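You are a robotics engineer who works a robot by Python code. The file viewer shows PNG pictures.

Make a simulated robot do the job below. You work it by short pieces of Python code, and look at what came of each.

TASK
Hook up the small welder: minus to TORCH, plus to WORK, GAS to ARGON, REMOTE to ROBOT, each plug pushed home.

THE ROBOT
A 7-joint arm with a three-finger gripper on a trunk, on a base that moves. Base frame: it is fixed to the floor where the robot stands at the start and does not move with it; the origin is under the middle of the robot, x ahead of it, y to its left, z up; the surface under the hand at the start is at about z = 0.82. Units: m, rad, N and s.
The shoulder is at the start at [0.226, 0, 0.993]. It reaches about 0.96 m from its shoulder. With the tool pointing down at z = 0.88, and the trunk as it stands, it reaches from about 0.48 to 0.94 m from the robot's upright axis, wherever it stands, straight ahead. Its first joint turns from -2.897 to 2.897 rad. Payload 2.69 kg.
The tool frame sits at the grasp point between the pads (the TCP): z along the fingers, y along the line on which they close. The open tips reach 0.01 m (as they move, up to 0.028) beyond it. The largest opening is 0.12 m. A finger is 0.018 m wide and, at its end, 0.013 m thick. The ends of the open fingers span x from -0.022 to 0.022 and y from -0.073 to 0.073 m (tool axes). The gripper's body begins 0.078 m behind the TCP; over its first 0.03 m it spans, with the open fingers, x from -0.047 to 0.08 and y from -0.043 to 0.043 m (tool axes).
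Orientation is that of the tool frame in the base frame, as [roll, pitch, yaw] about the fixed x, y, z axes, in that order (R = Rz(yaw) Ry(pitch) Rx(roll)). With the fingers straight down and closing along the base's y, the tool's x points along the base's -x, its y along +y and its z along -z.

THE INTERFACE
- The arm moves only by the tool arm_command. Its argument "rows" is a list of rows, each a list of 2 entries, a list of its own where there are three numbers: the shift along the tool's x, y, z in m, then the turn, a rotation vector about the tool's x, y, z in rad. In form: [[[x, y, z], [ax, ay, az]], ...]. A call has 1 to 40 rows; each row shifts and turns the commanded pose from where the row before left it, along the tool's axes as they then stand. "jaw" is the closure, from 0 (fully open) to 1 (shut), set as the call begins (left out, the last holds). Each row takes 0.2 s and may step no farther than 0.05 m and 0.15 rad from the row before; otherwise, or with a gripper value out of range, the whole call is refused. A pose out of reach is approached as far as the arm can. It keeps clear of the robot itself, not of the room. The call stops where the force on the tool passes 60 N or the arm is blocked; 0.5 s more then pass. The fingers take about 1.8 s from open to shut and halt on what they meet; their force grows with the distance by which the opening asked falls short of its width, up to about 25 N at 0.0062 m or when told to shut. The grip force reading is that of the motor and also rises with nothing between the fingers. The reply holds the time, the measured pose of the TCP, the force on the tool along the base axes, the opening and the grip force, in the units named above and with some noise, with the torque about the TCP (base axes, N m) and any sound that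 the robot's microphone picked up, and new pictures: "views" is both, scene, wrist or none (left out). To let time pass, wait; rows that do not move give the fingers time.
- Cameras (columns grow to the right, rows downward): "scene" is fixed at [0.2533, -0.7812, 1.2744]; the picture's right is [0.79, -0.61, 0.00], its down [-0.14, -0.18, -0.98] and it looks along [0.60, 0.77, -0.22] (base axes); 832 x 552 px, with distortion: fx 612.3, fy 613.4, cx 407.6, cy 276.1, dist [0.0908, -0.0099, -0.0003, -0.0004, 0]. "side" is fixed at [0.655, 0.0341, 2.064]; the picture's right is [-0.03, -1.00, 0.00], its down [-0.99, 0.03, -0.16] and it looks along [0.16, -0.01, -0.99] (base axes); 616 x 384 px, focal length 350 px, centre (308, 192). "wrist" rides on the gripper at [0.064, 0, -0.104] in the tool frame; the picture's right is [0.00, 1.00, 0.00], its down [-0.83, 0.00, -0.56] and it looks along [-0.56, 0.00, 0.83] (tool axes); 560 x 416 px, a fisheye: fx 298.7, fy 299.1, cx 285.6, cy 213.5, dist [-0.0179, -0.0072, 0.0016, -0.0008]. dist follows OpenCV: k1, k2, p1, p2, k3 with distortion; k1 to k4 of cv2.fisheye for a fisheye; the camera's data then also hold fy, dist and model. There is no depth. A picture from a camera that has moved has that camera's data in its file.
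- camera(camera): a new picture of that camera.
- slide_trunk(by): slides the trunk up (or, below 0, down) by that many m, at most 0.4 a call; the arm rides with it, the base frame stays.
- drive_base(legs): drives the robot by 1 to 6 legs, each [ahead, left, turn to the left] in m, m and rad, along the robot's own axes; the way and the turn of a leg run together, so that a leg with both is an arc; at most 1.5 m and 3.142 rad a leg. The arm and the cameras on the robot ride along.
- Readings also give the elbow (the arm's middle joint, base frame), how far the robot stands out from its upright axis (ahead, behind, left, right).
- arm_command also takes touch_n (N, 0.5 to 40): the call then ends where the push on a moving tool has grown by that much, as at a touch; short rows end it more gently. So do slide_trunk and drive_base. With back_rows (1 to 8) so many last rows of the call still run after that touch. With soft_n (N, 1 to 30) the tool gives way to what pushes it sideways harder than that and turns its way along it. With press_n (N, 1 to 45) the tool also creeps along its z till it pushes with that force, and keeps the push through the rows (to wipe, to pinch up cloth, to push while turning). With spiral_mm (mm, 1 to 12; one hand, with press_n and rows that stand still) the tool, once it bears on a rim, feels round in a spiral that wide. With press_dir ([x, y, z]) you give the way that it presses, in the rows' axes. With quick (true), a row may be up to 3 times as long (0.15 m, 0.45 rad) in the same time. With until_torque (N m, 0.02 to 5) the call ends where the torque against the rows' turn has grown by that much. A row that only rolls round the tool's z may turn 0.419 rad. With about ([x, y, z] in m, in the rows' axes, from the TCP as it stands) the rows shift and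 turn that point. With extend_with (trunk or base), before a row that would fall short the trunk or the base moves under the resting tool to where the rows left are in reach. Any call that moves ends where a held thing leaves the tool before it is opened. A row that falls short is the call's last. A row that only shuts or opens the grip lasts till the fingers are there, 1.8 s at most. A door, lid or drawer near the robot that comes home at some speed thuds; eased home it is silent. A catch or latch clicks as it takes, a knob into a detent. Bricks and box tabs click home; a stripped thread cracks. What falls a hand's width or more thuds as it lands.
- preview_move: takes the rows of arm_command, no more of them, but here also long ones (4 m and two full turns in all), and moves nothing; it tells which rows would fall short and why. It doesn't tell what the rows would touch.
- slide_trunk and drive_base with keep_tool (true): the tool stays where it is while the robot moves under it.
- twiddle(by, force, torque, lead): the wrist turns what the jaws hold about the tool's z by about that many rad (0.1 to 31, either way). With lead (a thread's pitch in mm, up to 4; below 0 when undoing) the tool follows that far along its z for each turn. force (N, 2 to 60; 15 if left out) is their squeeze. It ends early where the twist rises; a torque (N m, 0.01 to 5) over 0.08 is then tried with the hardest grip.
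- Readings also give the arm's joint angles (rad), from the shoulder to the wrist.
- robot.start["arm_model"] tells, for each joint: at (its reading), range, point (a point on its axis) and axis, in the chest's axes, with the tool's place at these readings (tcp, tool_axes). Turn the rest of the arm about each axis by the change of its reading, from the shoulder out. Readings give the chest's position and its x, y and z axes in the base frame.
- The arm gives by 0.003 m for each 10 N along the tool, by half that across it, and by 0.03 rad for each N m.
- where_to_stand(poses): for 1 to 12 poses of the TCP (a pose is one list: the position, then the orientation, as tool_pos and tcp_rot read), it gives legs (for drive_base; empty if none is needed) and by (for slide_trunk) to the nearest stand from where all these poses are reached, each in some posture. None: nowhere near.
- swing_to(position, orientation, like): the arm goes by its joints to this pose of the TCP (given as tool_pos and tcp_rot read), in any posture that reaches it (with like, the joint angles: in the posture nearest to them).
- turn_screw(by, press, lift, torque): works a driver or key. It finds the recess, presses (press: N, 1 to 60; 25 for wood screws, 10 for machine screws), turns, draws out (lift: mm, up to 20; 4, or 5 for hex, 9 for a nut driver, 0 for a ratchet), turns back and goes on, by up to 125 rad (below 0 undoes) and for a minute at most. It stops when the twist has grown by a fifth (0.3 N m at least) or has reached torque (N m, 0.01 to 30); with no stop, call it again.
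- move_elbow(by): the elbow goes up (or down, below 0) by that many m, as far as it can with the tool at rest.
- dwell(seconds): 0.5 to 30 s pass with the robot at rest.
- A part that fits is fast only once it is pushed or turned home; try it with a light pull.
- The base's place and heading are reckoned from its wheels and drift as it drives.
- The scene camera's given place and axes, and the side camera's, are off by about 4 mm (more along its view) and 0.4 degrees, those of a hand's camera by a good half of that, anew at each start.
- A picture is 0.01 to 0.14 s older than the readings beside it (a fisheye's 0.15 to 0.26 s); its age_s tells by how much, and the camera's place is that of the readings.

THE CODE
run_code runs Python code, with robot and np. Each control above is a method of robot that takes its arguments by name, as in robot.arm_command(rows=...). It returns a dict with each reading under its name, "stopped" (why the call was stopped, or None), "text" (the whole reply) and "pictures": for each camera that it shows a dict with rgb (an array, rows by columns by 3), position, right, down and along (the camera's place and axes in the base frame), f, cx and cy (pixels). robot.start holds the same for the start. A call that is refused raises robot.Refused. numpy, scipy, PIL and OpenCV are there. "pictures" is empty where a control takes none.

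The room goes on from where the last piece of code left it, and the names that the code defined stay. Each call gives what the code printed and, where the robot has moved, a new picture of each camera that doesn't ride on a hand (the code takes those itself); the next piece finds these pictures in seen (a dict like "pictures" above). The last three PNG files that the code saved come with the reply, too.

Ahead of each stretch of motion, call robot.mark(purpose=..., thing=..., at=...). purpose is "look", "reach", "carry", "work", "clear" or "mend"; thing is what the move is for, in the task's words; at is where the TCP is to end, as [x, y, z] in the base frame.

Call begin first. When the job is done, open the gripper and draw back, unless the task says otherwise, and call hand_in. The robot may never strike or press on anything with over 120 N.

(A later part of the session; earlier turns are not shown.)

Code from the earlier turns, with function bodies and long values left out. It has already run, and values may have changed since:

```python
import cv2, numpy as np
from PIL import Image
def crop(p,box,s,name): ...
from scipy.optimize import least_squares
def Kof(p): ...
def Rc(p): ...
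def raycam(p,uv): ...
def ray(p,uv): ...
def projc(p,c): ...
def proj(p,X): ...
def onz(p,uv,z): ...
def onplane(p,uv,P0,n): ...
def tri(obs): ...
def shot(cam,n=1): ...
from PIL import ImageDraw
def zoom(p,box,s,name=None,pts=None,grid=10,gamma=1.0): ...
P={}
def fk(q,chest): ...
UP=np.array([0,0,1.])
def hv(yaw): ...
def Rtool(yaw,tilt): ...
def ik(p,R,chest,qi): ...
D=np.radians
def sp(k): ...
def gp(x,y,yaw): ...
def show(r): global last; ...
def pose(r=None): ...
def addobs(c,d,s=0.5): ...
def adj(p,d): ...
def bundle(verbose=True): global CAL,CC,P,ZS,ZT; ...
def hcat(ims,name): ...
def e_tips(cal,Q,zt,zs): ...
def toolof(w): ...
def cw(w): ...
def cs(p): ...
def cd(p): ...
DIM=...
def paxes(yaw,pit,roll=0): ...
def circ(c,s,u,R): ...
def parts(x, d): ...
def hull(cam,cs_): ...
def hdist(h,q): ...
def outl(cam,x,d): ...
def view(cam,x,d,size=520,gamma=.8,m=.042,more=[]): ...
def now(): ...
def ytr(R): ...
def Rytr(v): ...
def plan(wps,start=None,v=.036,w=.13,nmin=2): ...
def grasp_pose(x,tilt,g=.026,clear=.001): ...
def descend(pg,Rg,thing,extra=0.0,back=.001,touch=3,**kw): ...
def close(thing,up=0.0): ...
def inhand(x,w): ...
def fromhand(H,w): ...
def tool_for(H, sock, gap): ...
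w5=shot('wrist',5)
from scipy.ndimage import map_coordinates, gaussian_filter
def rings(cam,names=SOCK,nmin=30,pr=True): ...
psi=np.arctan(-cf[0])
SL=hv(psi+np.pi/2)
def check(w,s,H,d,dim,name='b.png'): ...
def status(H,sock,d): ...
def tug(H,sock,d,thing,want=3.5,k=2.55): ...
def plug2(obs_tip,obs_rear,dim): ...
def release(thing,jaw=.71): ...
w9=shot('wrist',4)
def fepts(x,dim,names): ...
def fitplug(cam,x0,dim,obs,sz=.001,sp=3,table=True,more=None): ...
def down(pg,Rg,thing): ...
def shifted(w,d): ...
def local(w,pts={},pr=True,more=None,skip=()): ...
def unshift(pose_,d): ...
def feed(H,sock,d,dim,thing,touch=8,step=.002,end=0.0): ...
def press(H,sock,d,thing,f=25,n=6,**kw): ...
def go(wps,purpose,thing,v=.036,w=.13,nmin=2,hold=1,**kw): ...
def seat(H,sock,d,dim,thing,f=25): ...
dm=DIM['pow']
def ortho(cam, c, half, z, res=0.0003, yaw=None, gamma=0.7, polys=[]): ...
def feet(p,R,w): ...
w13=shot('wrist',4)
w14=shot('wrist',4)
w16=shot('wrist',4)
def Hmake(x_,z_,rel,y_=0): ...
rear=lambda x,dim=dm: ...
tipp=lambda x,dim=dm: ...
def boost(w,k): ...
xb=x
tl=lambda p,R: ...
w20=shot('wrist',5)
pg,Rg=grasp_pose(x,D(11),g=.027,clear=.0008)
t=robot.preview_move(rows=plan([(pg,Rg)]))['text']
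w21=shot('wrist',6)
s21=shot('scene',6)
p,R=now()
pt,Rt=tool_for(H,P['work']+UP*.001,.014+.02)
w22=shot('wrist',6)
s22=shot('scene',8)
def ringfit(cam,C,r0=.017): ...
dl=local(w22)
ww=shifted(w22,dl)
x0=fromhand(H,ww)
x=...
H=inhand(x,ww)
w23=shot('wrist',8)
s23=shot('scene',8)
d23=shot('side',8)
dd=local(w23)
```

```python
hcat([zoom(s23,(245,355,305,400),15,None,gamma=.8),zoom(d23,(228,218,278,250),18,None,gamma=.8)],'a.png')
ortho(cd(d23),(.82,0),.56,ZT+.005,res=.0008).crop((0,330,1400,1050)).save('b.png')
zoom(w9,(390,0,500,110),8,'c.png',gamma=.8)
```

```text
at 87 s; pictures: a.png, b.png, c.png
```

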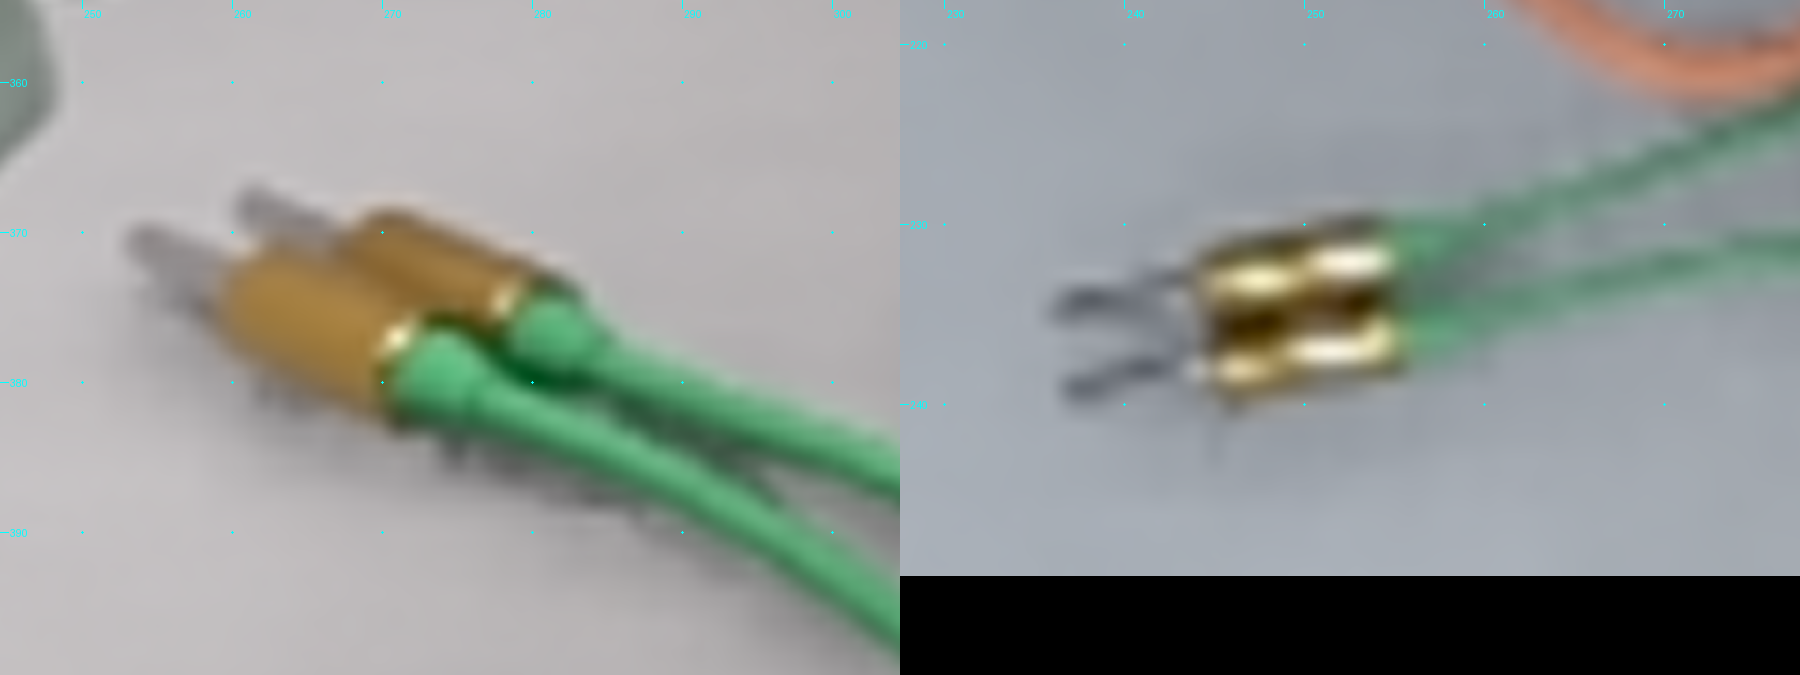

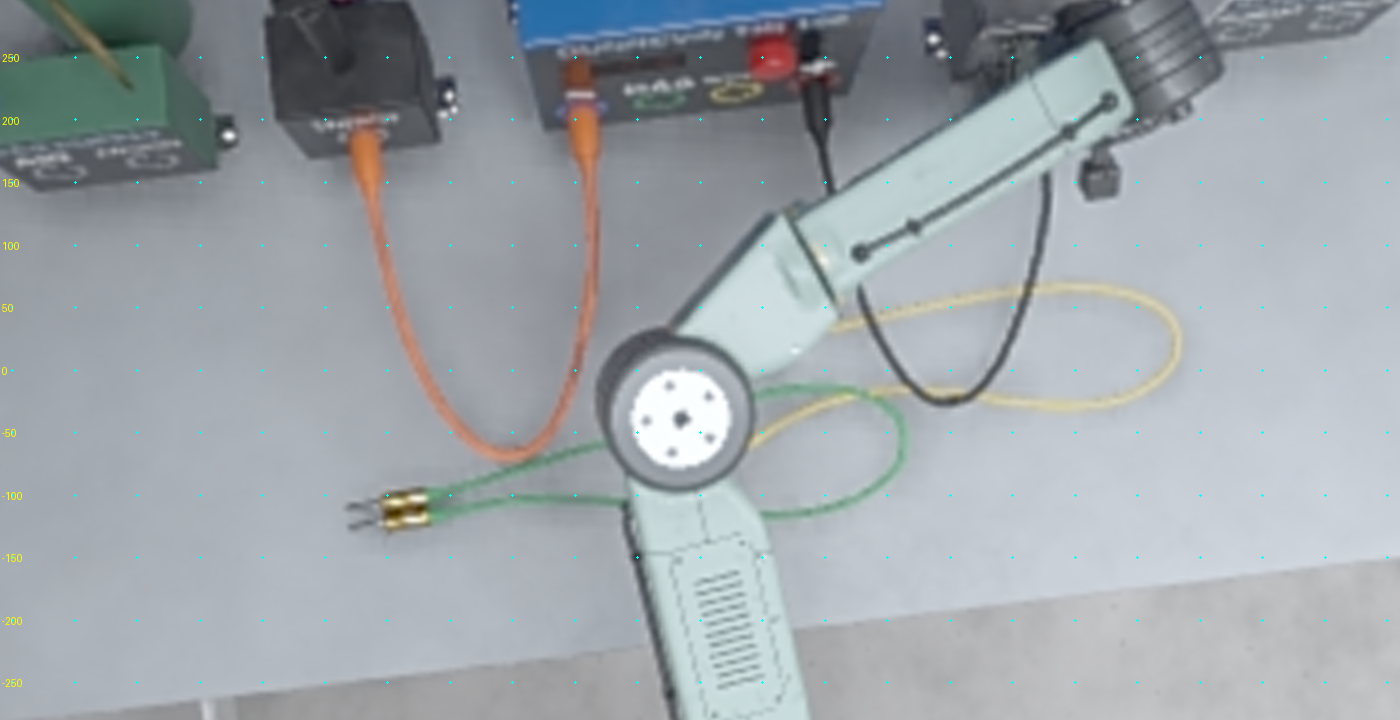

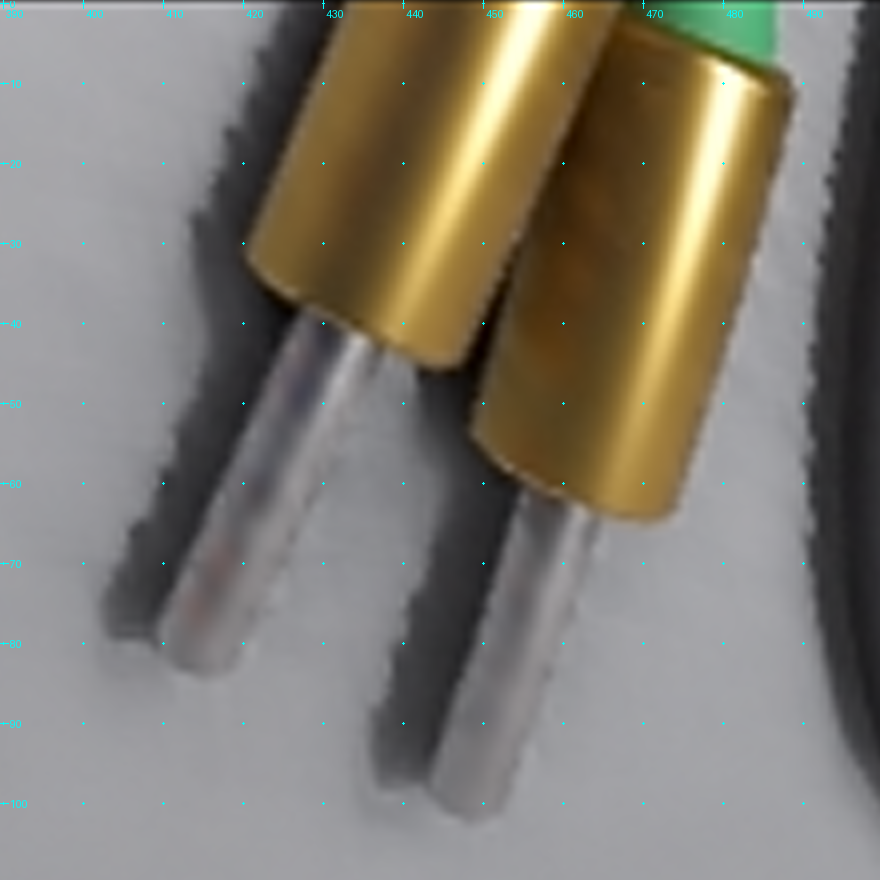

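```python
hcat([zoom(w16,(320,40,430,140),7,None,gamma=.6),zoom(w13,(395,215,455,290),9,None,gamma=.7),zoom(w14,(300,265,350,345),9,None,gamma=.8)],'a.png')
hcat([zoom(s23,(325,380,405,430),14,None,gamma=.9),zoom(w5,(90,228,145,282),12,None,gamma=.6)],'b.png')
def face(cam,k,half=.022,res=.00008):
    n=int(2*half/res); t=(np.arange(n)+.5)*res-half; X=P[k]-t[:,None,None]*UP-t[None,:,None]*SL; u=proj(cam,X.reshape(-1,3)).reshape(n,n,2).astype(np.float32)
    im=Image.fromarray(np.clip(cv2.remap(255*(cam['rgbf']/255)**.6,u[...,0],u[...,1],cv2.INTER_CUBIC),0,255).astype(np.uint8)); d=ImageDraw.Draw(im)
    for i in np.arange(-.02,.021,.005):
        for j in np.arange(-.02,.021,.005): d.ellipse([(half+i)/res-1,(half+j)/res-1,(half+i)/res+1,(half+j)/res+1],fill=(0,255,255))
    return im
d22=local(w22,pr=False)
hcat([face(cw(shifted(w5,local(w5,pr=False))),'remote'),face(cw(shifted(w22,d22)),'robot'),face(cs(s23),'robot')],'c.png')
```

```text
at 87 s; pictures: a.png, b.png, c.png
```

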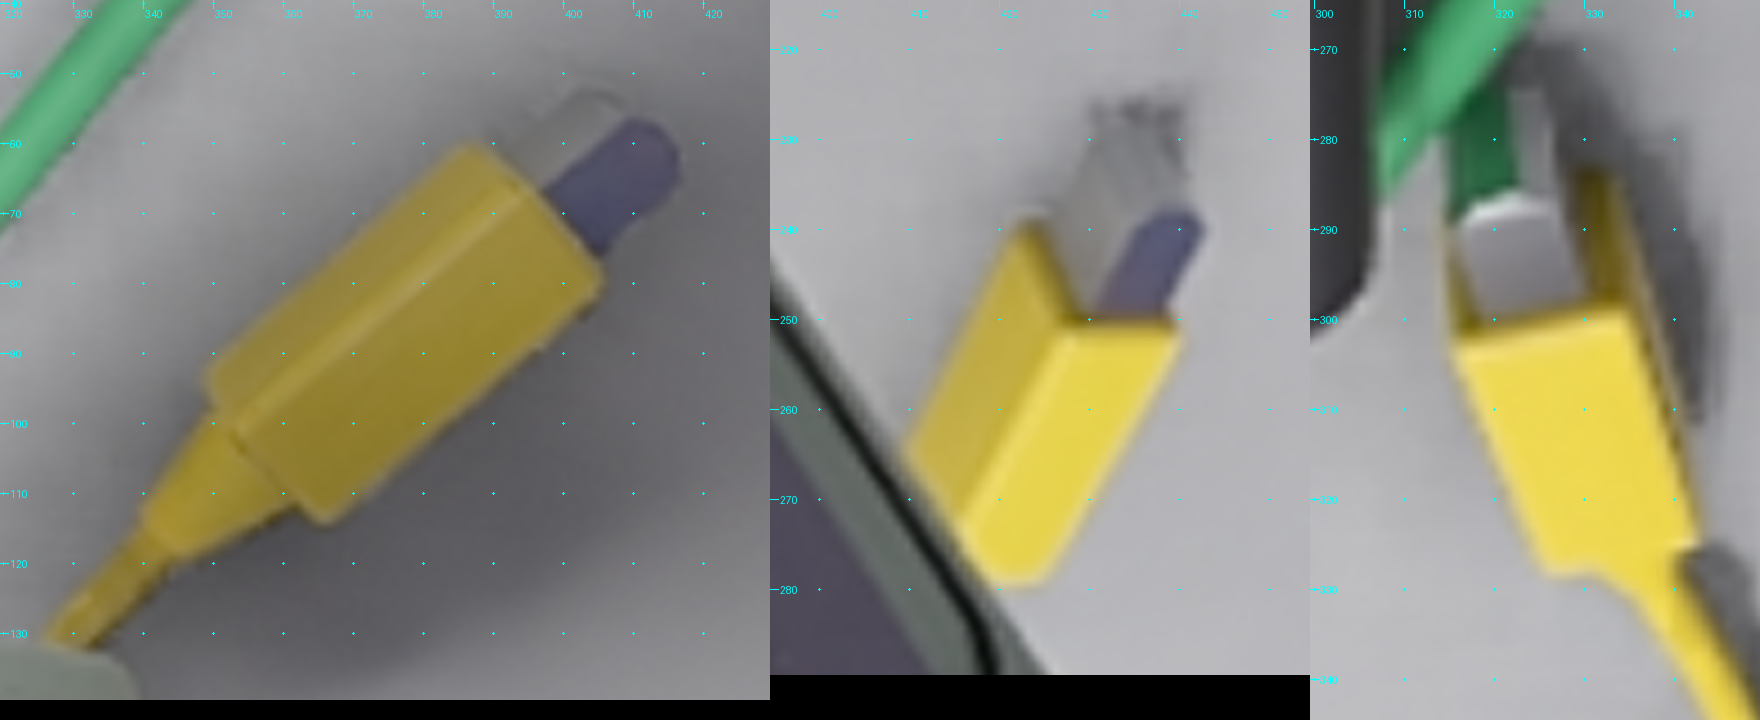

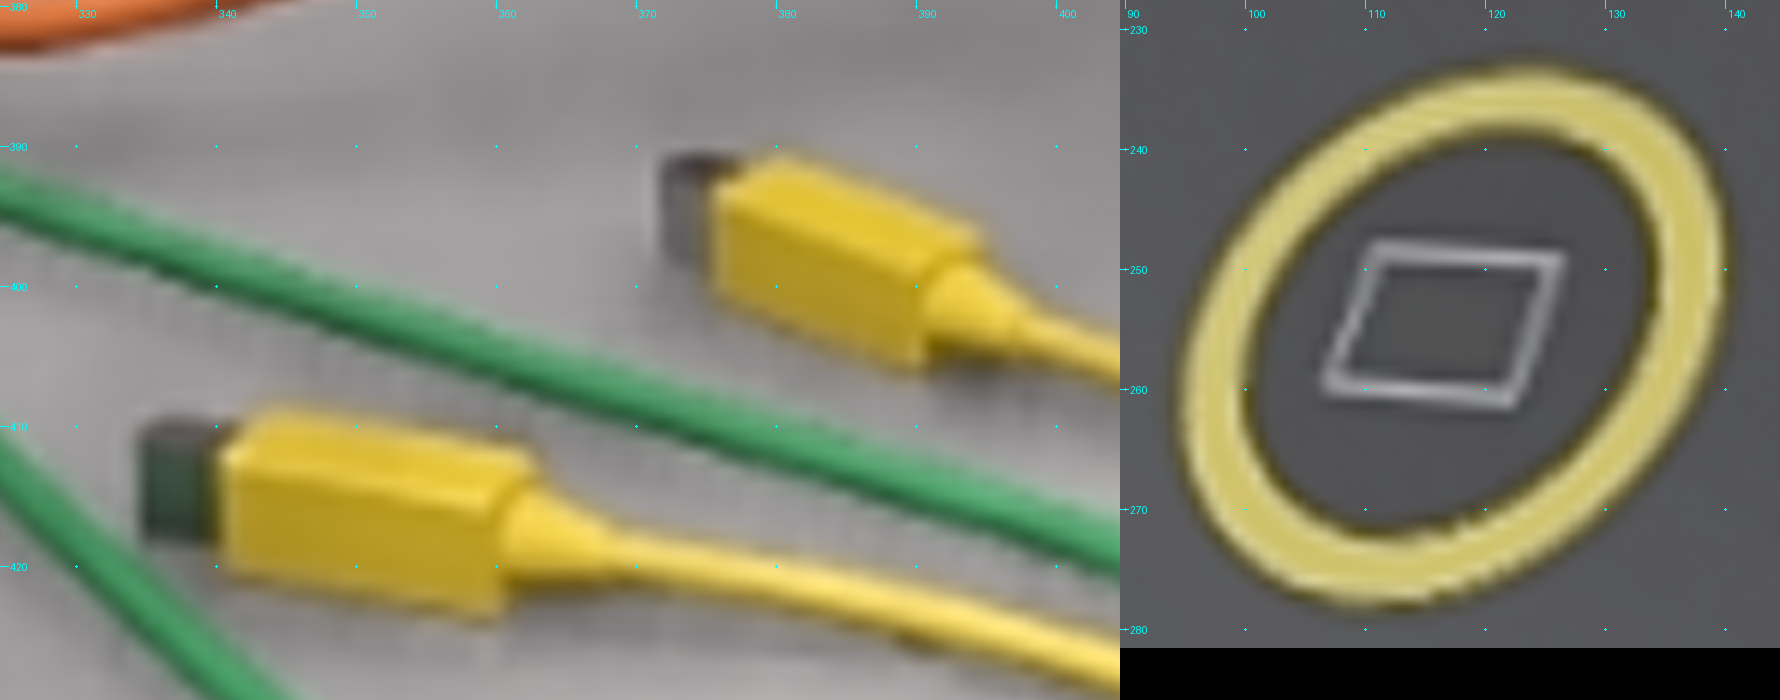

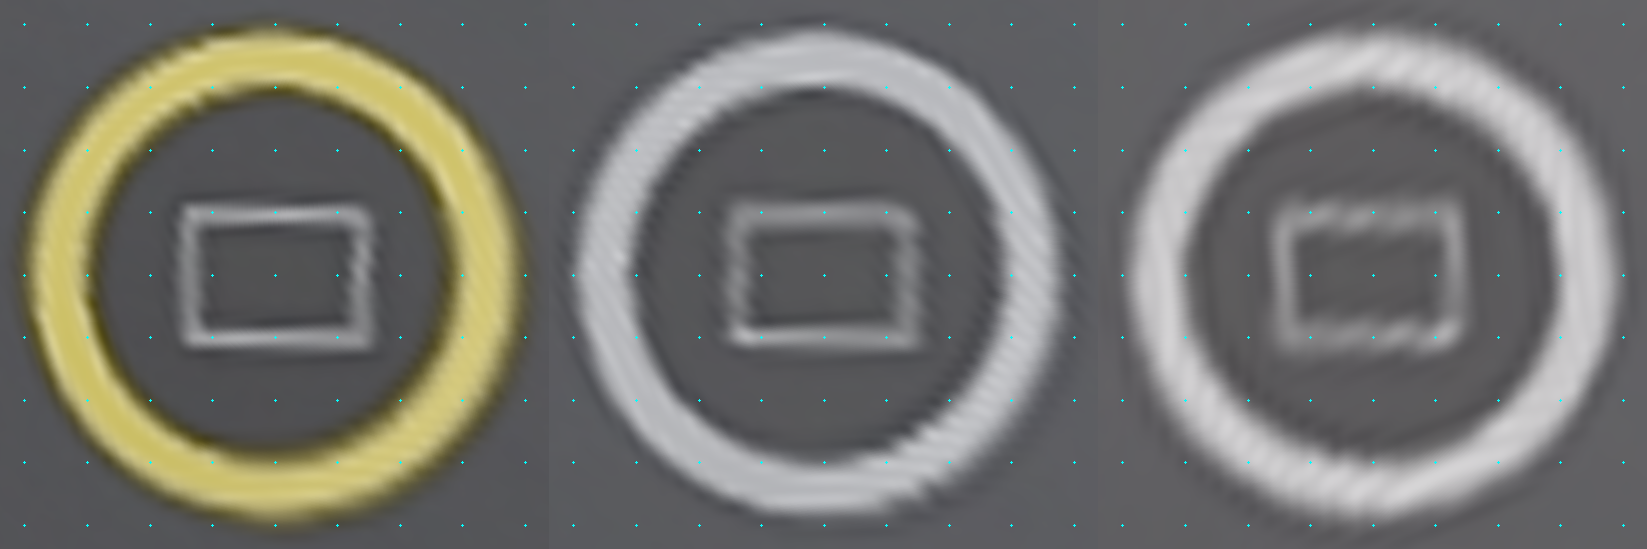

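```python
# corners: (part, along, side(+left), up)
def corner(x,d,c):
    a,s,u=paxes(*x[3:]); part,al,i,j=c
    if part=='b': return x[:3]-a*d['L']*al+s*i*d['W']/2+u*j*d['H']/2
    return x[:3]+a*d['l']*al+s*i*d['w']/2+u*j*d['h']/2
c13=cw(shifted(w13,local(w13))); c16=cw(shifted(w16,local(w16)))
obsY=[(c13,('b',0,1,-1),(422.7,238.2)),(c13,('b',0,1,1),(428,250.6)),(c13,('b',0,-1,1),(440.6,251)),(c13,('b',1,-1,1),(424.5,279.7)),(c13,('b',1,1,-1),(409.5,265.5)),
(c13,('n',0,1,1),(430.7,250)),(c13,('n',0,-1,1),(438.3,249.7)),(c13,('n',1,1,1),(436.3,237.8)),(c13,('n',1,-1,1),(443.7,238.3)),(c13,('n',1,1,-1),(431.3,228)),
(c16,('b',0,1,-1),(387.3,59.5)),(c16,('b',0,1,1),(394,66.7)),(c16,('b',0,-1,1),(406.7,80.2)),(c16,('b',1,-1,1),(366,115.5)),(c16,('b',1,1,1),(353,101.2)),(c16,('b',1,1,-1),(348.3,93.3)),
(c16,('n',0,1,1),(396.3,67.5)),(c16,('n',0,-1,1),(404.6,75.8)),(c16,('n',1,1,1),(410.7,54.7)),(c16,('n',1,-1,1),(418.2,63.2)),(c16,('n',1,1,-1),(404.7,50.5)),
(cs(s23),('b',1,1,-1),(390.2,406.7)),(cs(s23),('b',1,1,1),(390.2,398.2)),(cs(s23),('b',1,-1,1),(395,396.3)),(cs(s23),('b',0,1,1),(375.3,392.8)),(cs(s23),('b',0,1,-1),(375.3,401)),(cs(s23),('b',0,-1,1),(380.3,390.6)),(cs(s23),('n',1,1,1),(371.6,392)),(cs(s23),('n',1,1,-1),(371.6,398))]
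ks=['W','H','L','w','h','l']
def f(z):
    d=dict(zip(ks,z[6:12])); r=[]
    for cam,c,u in obsY:
        off=z[12:14] if cam is c13 else z[14:16] if cam is c16 else 0
        r.append(proj(cam,corner(z[:6],d,c))+off-u)
    return np.r_[np.concatenate(r),z[12:]/3]
s=least_squares(f,np.r_[.82,.035,.828,D(100),0,0,.013,.016,.035,.008,.012,.012,0,0,0,0],x_scale=[.001]*3+[.02]*3+[.001]*6+[1]*4)
print(s.x[:3],np.degrees(s.x[3:6]),dict(zip(ks,s.x[6:12].round(4))),s.x[12:],np.abs(s.fun).max())
xyf=s.x[:6].copy(); DIM['rj']=dict(zip(ks,s.x[6:12]))
```

```text
local shift ahead,left,up mm [ 1.12 -0.61  1.37] rot deg [-0.08 -0.16 -0.03] [('remote', 72, [0.1, 0.1], np.float64(17.06))] []
local shift ahead,left,up mm [ 0.6  -0.52 -0.13] rot deg [-0.02  0.   -0.17] [('minus', 46, [0.2, -0.2], np.float64(17.12)), ('gas', 72, [-0.0, 0.0], np.float64(17.05))] []
[0.8165 0.0378 0.8256] [100.8223  -0.3558  -1.3306] {'W': np.float64(0.0125), 'H': np.float64(0.0154), 'L': np.float64(0.0352), 'w': np.float64(0.0075), 'h': np.float64(0.012), 'l': np.float64(0.0129)} [0.0629 0.276  0.7894 0.5487] 1.2755561453859343
at 87 s; pictures: none, as the robot has not moved
```

```python
dg=DIM['gas']; dg.update(R=.0075,L=.036,l=.029,r=.0031)
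xgf=plug2([(cs(s23),np.array((261.0,368.4))),(cd(d23),np.array((235.8,234.6)))],[(cs(s23),np.array((280.6,376.2))),(cd(d23),np.array((254.6,231.4)))],dg); print(xgf[:3],np.degrees(xgf[3:]))
xgn=plug2([(cs(s23),np.array((254.0,371.0))),(cd(d23),np.array((236.5,239.2)))],[(cs(s23),np.array((273.0,379.2))),(cd(d23),np.array((255.3,236.2)))],dg); print(xgn[:3],np.degrees(xgn[3:]))
cab=onz(cd(d23),(271.5,231.8),ZT+.0035); yw=D(100)
ps,Rs=grasp_pose(np.r_[cab,yw,0],D(3),g=0,clear=.001); print(ps)
release('black plug in WORK')
r=go([(np.array([.84,-.03,.935]),Rtool(D(55),D(8))),(ps+UP*.04,Rs)],'reach','green lead, plug for GAS',jaw=.895,v=.04)
w24=shot('wrist',5); s24=shot('scene',6)
hcat([ortho(cw(w24),cab,.1,ZT+.004,res=.00022,yaw=yw,polys=feet(ps,Rs,last['gripper_width'])),view(cs(s24),np.r_[P['work'],psi,0],dm,600,gamma=.6)],'b.png')
```

```text
tip [0.7101 0.284  0.8257] [-0.  0.  0. -0.] rear [0.7192 0.2178 0.8285] [-0.   0.   0.  -0.1] len 0.06692394789591583
[0.7142 0.2544 0.827 ] [97.8248 -2.3968]
tip [0.6945 0.2816 0.825 ] [-0.1 -0.   0.1 -0.1] rear [0.7028 0.2155 0.8275] [-0.1  0.   0.1 -0.1] len 0.06657190535927895
[0.6982 0.252  0.8261] [97.097  -2.1624]
[0.7163 0.158  0.8504]
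time_s: 89.5 | tool_pos: [1.0011, -0.2615, 0.9311] | tcp_rot: [-3.141, 0.216, -3.006] | ft_force: [-0.3, 0.9, 0.1] | moment: [-0.02, -0.03, 0.0] | gripper_width: 0.0346 | grasp_force: 0.0 | joint angles: [-0.401, 1.902, 1.503, 1.454, -1.691, -1.595, -1.203] | elbow: [0.7508, 0.0311, 1.1161] | joints allow a turn about the tool's z of: [4.189, -1.745] | robot x, y, heading: [0.1983, -0.0695, 0.003] | chest position: [0.3271, -0.0692, 0.9936]
time_s: 93.1 | tool_pos: [0.7154, 0.1578, 0.8935] | tcp_rot: [3.14, 0.057, -1.389] | ft_force: [-0.5, -0.1, 0.3] | moment: [0.02, -0.05, -0.01] | gripper_width: 0.0128 | grasp_force: 0.0 | joint angles: [-1.791, 1.806, 1.285, 2.215, -1.887, -1.686, -2.222] | elbow: [0.3826, 0.2751, 1.0871] | joints allow a turn about the tool's z of: [5.236, -0.698] | robot x, y, heading: [0.1983, -0.0695, 0.003] | chest position: [0.3271, -0.0692, 0.9939]
16 rows; now [0.7149 0.1557 0.8947] [100.48   3.26   0.09] err mm [-1.4 -2.3  4.3] deg [0.48 0.26 0.09]
at 93 s; pictures: scene, side, b.png
```

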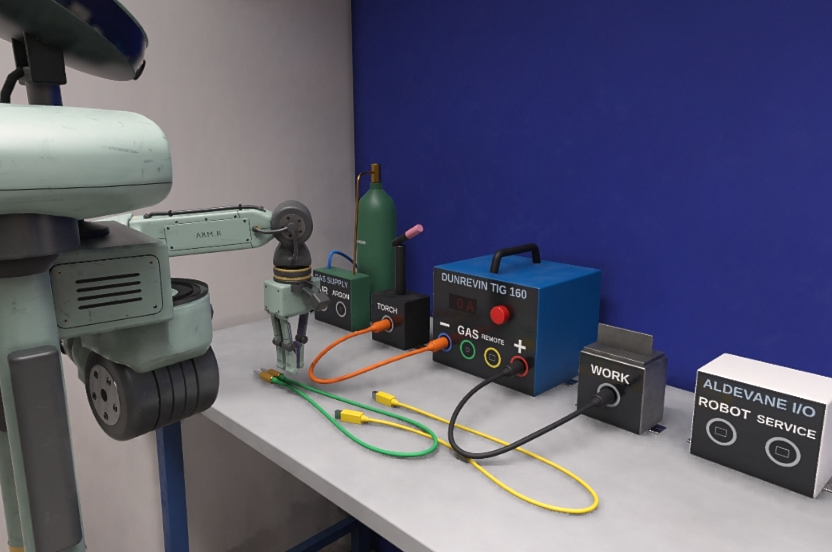

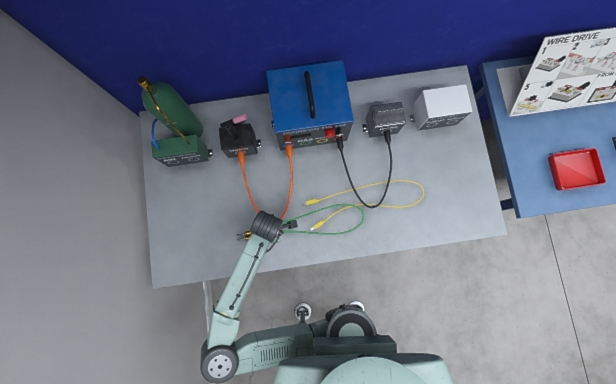

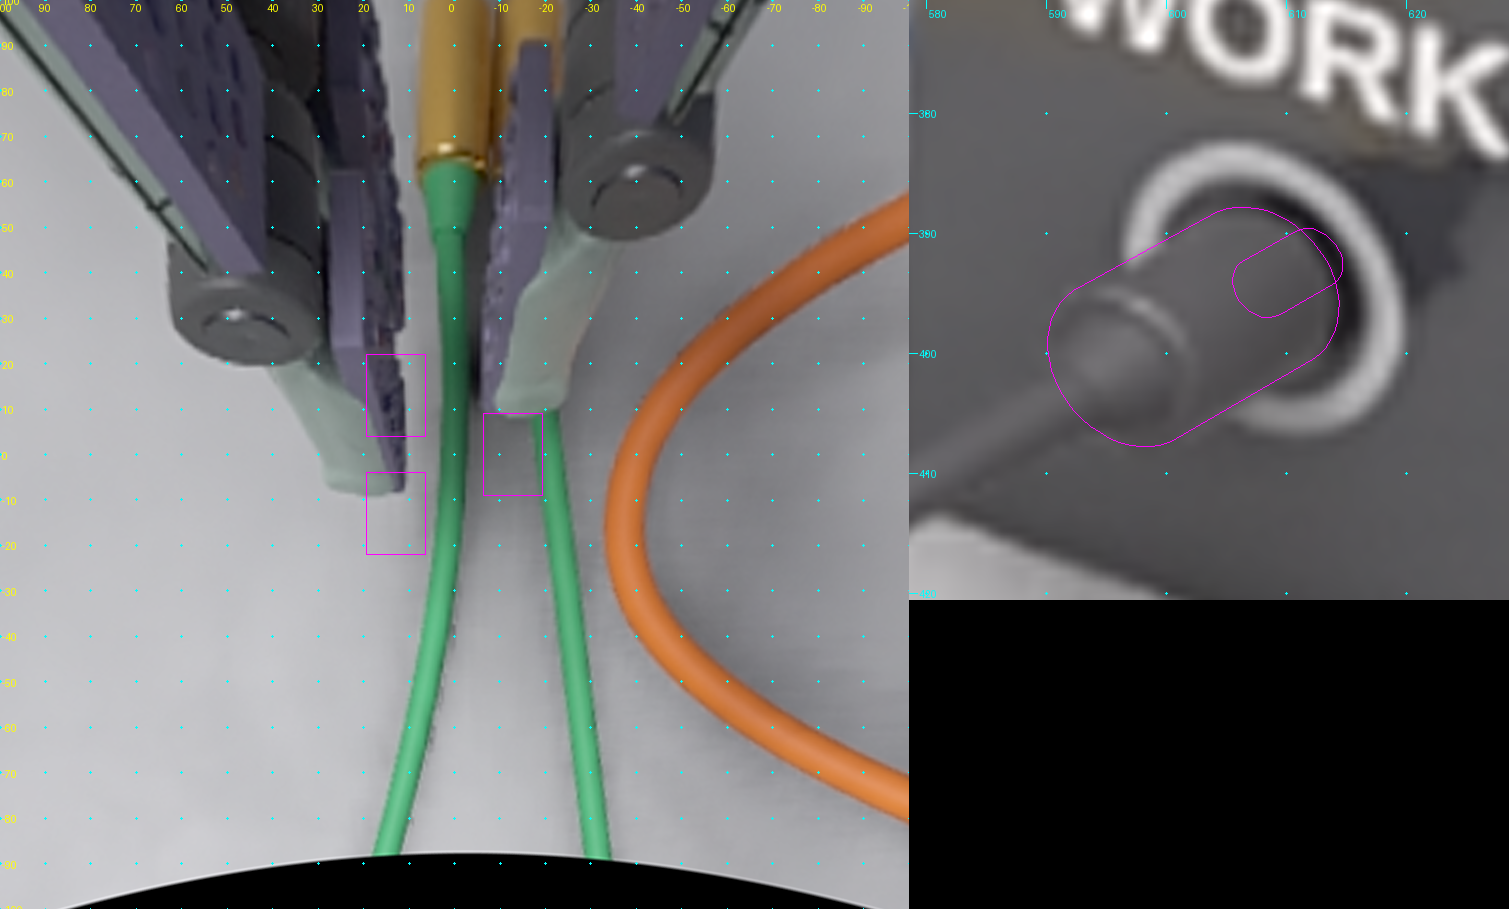

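```python
a_,s_=hv(yw),hv(yw+np.pi/2)
ps,Rs=grasp_pose(np.r_[cab-a_*.013+s_*.0022,yw,0],D(3),g=0,clear=.0016)
r=down(ps,Rs,'green lead, plug for GAS')
if r['stopped'] is None and abs(r['ft_force'][2])<2:
    r=go([(ps+a_*.012+s_*.011,Rs),(ps+a_*.045+s_*.027,Rs)],'reach','green lead, plug for GAS',v=.012,hold=0)
w25=shot('wrist',4); s25=shot('scene',6)
hcat([ortho(cw(w25),cab+a_*.05,.1,ZT+.007,res=.00022,yaw=yw),zoom(s25,(225,345,305,400),10,None,gamma=.8)],'b.png')
```

```text
time_s: 95.4 | tool_pos: [0.7156, 0.1461, 0.8494] | tcp_rot: [3.14, 0.058, -1.397] | ft_force: [-0.5, -0.4, -0.3] | moment: [-0.01, -0.02, -0.01] | gripper_width: 0.0128 | grasp_force: 0.1 | joint angles: [-1.773, 1.768, 1.384, 2.274, -1.798, -1.623, -2.265] | elbow: [0.3916, 0.283, 1.0693] | joints allow a turn about the tool's z of: [5.236, -0.698] | robot x, y, heading: [0.1983, -0.0695, 0.003] | chest position: [0.3271, -0.0692, 0.9936]
now [0.7155 0.1452 0.8503] [99.97  3.46  0.12] err mm [-0.9  0.3 -0.6]
time_s: 97.1 | tool_pos: [0.6831, 0.1851, 0.8498] | tcp_rot: [3.14, 0.046, -1.397] | ft_force: [-1.4, -0.4, -0.9] | moment: [-0.01, -0.03, 0.0] | gripper_width: 0.0128 | grasp_force: 0.1 | joint angles: [-1.92, 1.74, 1.368, 2.269, -1.794, -1.641, -2.115] | elbow: [0.3384, 0.2757, 1.0614] | joints allow a turn about the tool's z of: [5.061, -0.873] | robot x, y, heading: [0.1983, -0.0695, 0.003] | chest position: [0.3266, -0.0694, 0.9922]
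7 rows; now [0.6831 0.1848 0.8492] [99.96  2.65  0.06] err mm [ 1.1  0.3 -1.8] deg [-0.04 -0.35  0.06]
at 97 s; pictures: scene, side, b.png
```

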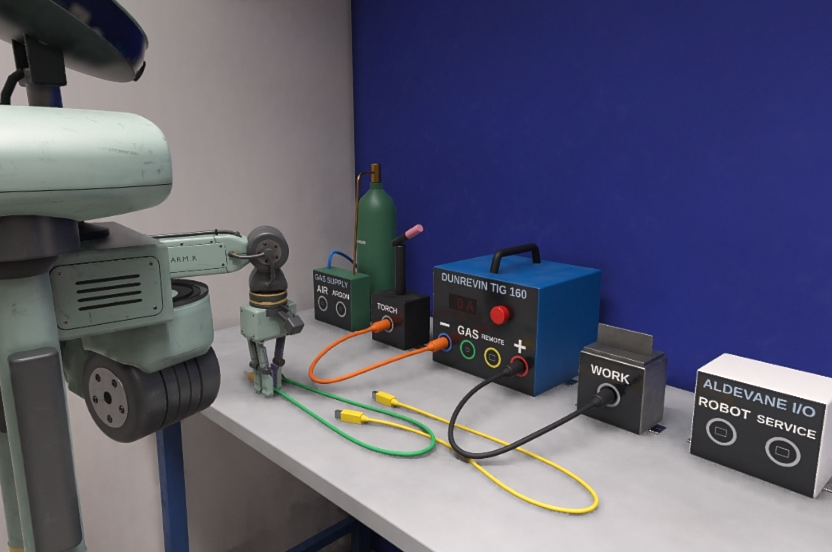

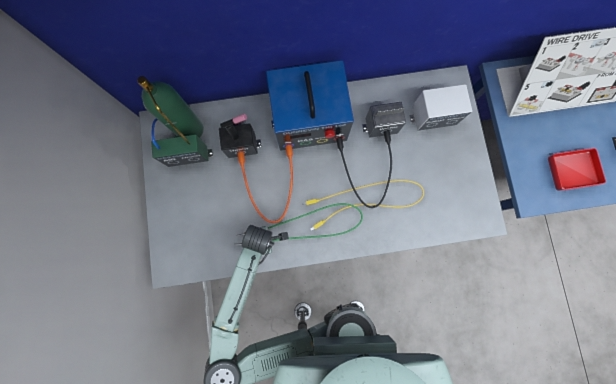

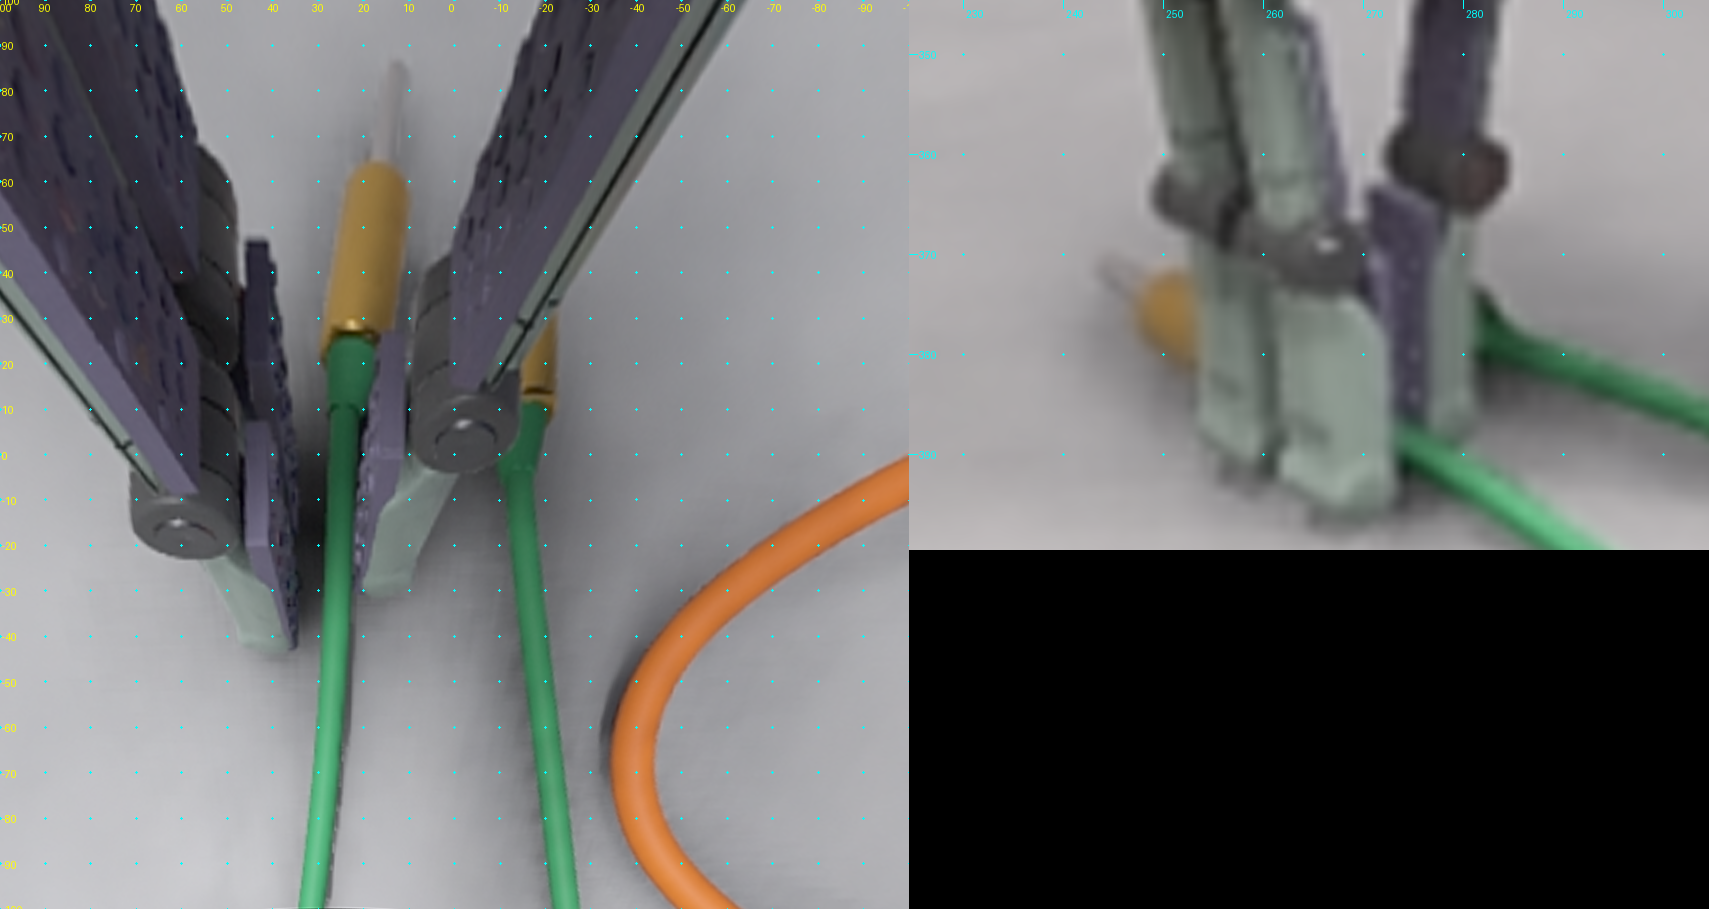

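```python
pg,Rg=grasp_pose(xgf,D(11),g=.028,clear=.0005); p,R=now()
r=go([(p+UP*.018+a_*.005,Rtool(yw,D(4))),(pg+UP*.026,Rg)],'reach','green lead, plug for GAS',jaw=.82,v=.018)
w26=shot('wrist',6); s26=shot('scene',6)
hcat([view(cw(w26),xgf,dg,900,gamma=.9,m=.05,more=[proj(cw(w26),f) for f in feet(pg,Rg,last['gripper_width'])]),view(cs(s26),xgf,dg,700)],'a.png')
```

```text
time_s: 98.8 | tool_pos: [0.7178, 0.223, 0.8797] | tcp_rot: [-3.136, 0.187, -1.437] | ft_force: [-0.1, 0.6, -1.3] | moment: [-0.01, -0.02, 0.0] | gripper_width: 0.0218 | grasp_force: 0.1 | joint angles: [-1.819, 1.827, 1.37, 2.15, -1.724, -1.677, -2.056] | elbow: [0.3748, 0.2761, 1.0938] | joints allow a turn about the tool's z of: [5.061, -0.873] | robot x, y, heading: [0.1983, -0.0695, 0.003] | chest position: [0.3252, -0.0694, 0.9941]
7 rows; now [0.7207 0.2229 0.8805] [97.78 10.88 -0.37] err mm [2.  0.9 2.1] deg [-0.05 -0.12 -0.37]
at 99 s; pictures: scene, side, a.png
```

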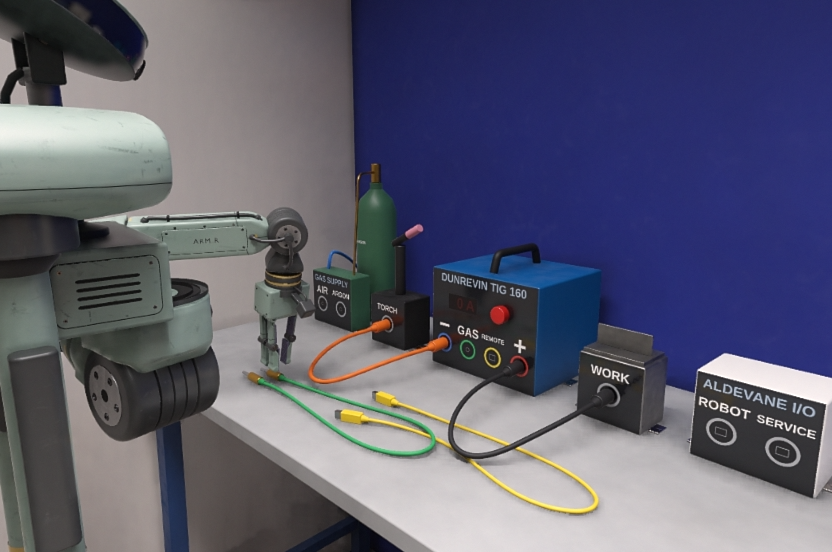

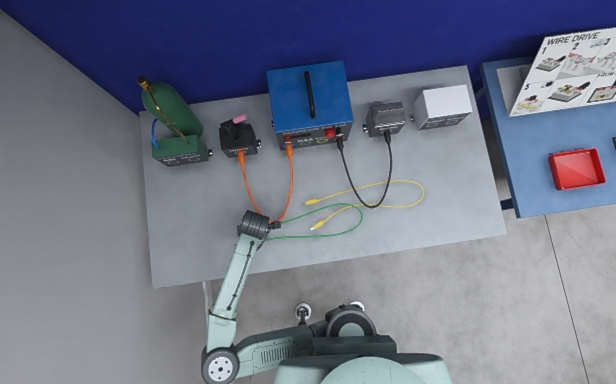

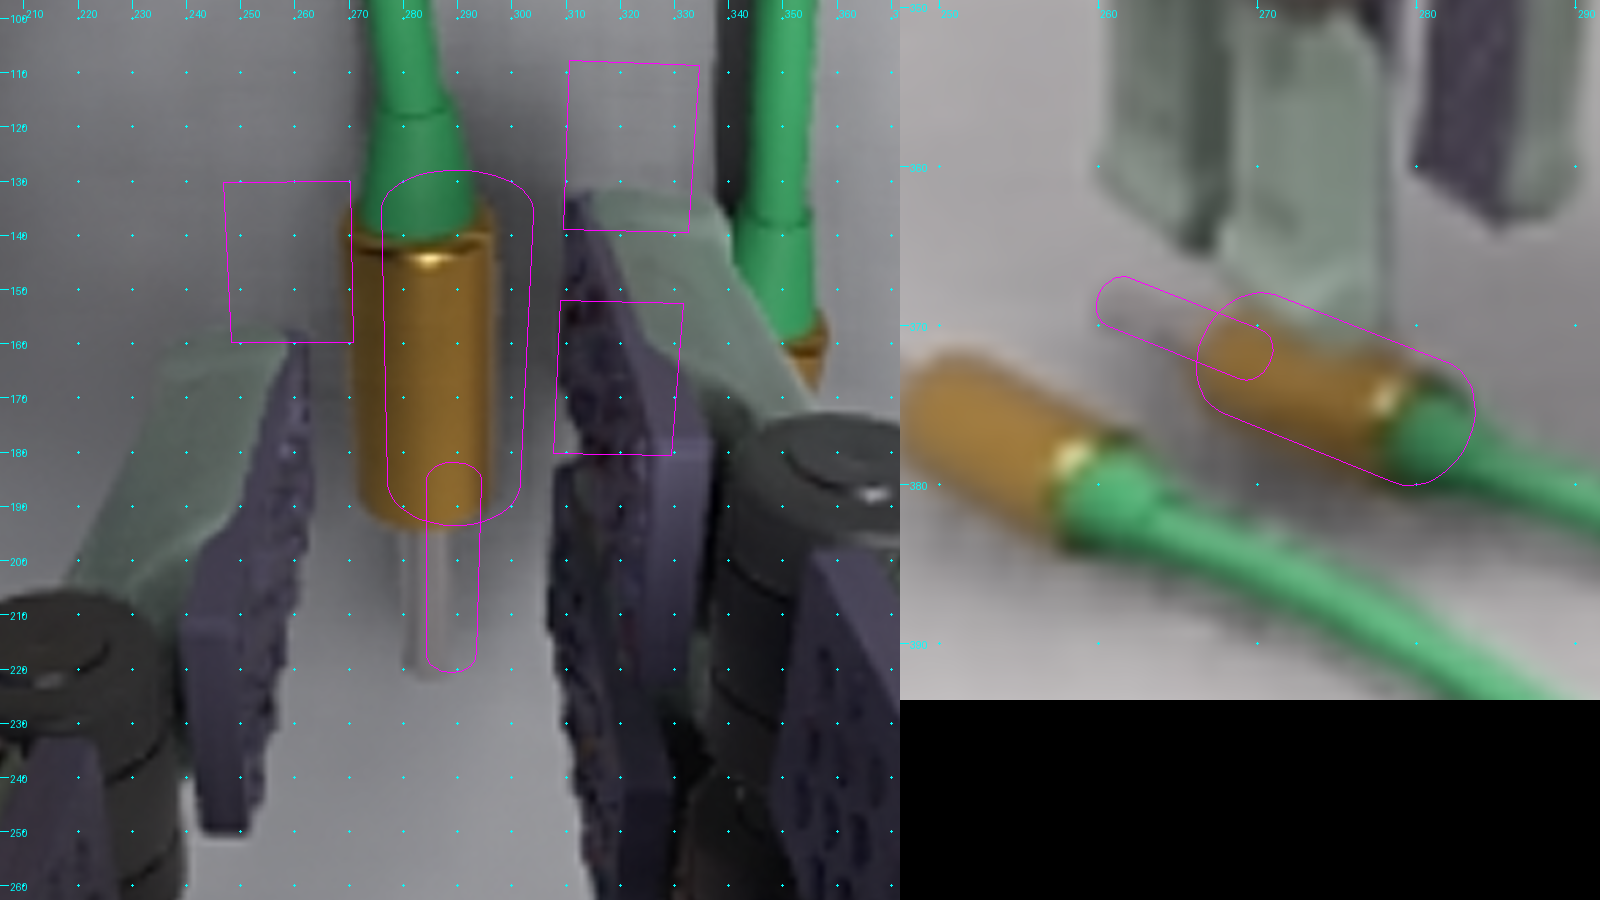

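```python
dg['fe']={'small':(-.0488,.0038),'base':(-.0365,.0056),'front':(-.0004,.0072),'tip':(.0293,.0023)}
x0=xgf.copy(); x0[2]=ZT+.0075+.001; x0[4]=D(-1.5)
x=fitplug(cw(w26),x0,dg,{'small':(281.4,118.2),'base':(282.4,141),'front':(284,194.3),'tip':(284.8,222)},table=False,sp=1.5)
pg,Rg=grasp_pose(x,D(11.5),g=.028,clear=.0012); print(pg)
def grab(pg,Rg,thing):
    r=down(pg,Rg,thing); fz=r['ft_force'][2]; e=(now()[0]-pg)[2]
    if e>.0035: print('HIGH'); return r
    return close(thing,(max(fz,0)*.0003+.0004) if (fz>1.5 or r['stopped']) else 0)
r=grab(pg,Rg,'green lead, plug for GAS')
w27=shot('wrist',8); s27=shot('scene',6)
hcat([zoom(w27,(245,130,325,270),7,None,gamma=.8,pts=outl(cw(w27),x,dg)),view(cs(s27),x,dg,800)],'a.png')
```

```text
fit [0.7175 0.2547 0.8288] [99.11 -1.9 ] res [ 0.5  0.3 -0.5 -0.4 -0.5  0.1  0.4  0.  -0.3  0. ]
[0.7227 0.2223 0.8533]
time_s: 100.4 | tool_pos: [0.7197, 0.2234, 0.8518] | tcp_rot: [3.134, 0.203, -1.421] | ft_force: [0.8, 0.2, 2.0] | moment: [-0.02, 0.03, 0.03] | gripper_width: 0.0218 | grasp_force: 0.2 | joint angles: [-1.798, 1.801, 1.436, 2.168, -1.667, -1.66, -2.1] | elbow: [0.3822, 0.2785, 1.0807] | joints allow a turn about the tool's z of: [5.061, -0.873] | robot x, y, heading: [0.1983, -0.0695, 0.003] | chest position: [0.3252, -0.0694, 0.9941]
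now [0.7205 0.2224 0.8517] [98.68 11.54  0.42] err mm [-2.1  0.1 -1.5]
time_s: 101.6 | tool_pos: [0.7185, 0.2225, 0.8527] | tcp_rot: [3.135, 0.202, -1.412] | ft_force: [-0.2, 0.4, 0.2] | mean force: [0.0, -0.09, 0.0] | moment: [0.01, 0.01, -0.01] | gripper_width: 0.0156 | grasp_force: 25.2 | joint angles: [-1.798, 1.803, 1.435, 2.166, -1.669, -1.662, -2.107] | elbow: [0.3816, 0.2795, 1.0813] | joints allow a turn about the tool's z of: [5.061, -0.873] | robot x, y, heading: [0.1983, -0.0695, 0.003] | chest position: [0.3253, -0.0693, 0.9941]
at 102 s; pictures: scene, side, a.png
```

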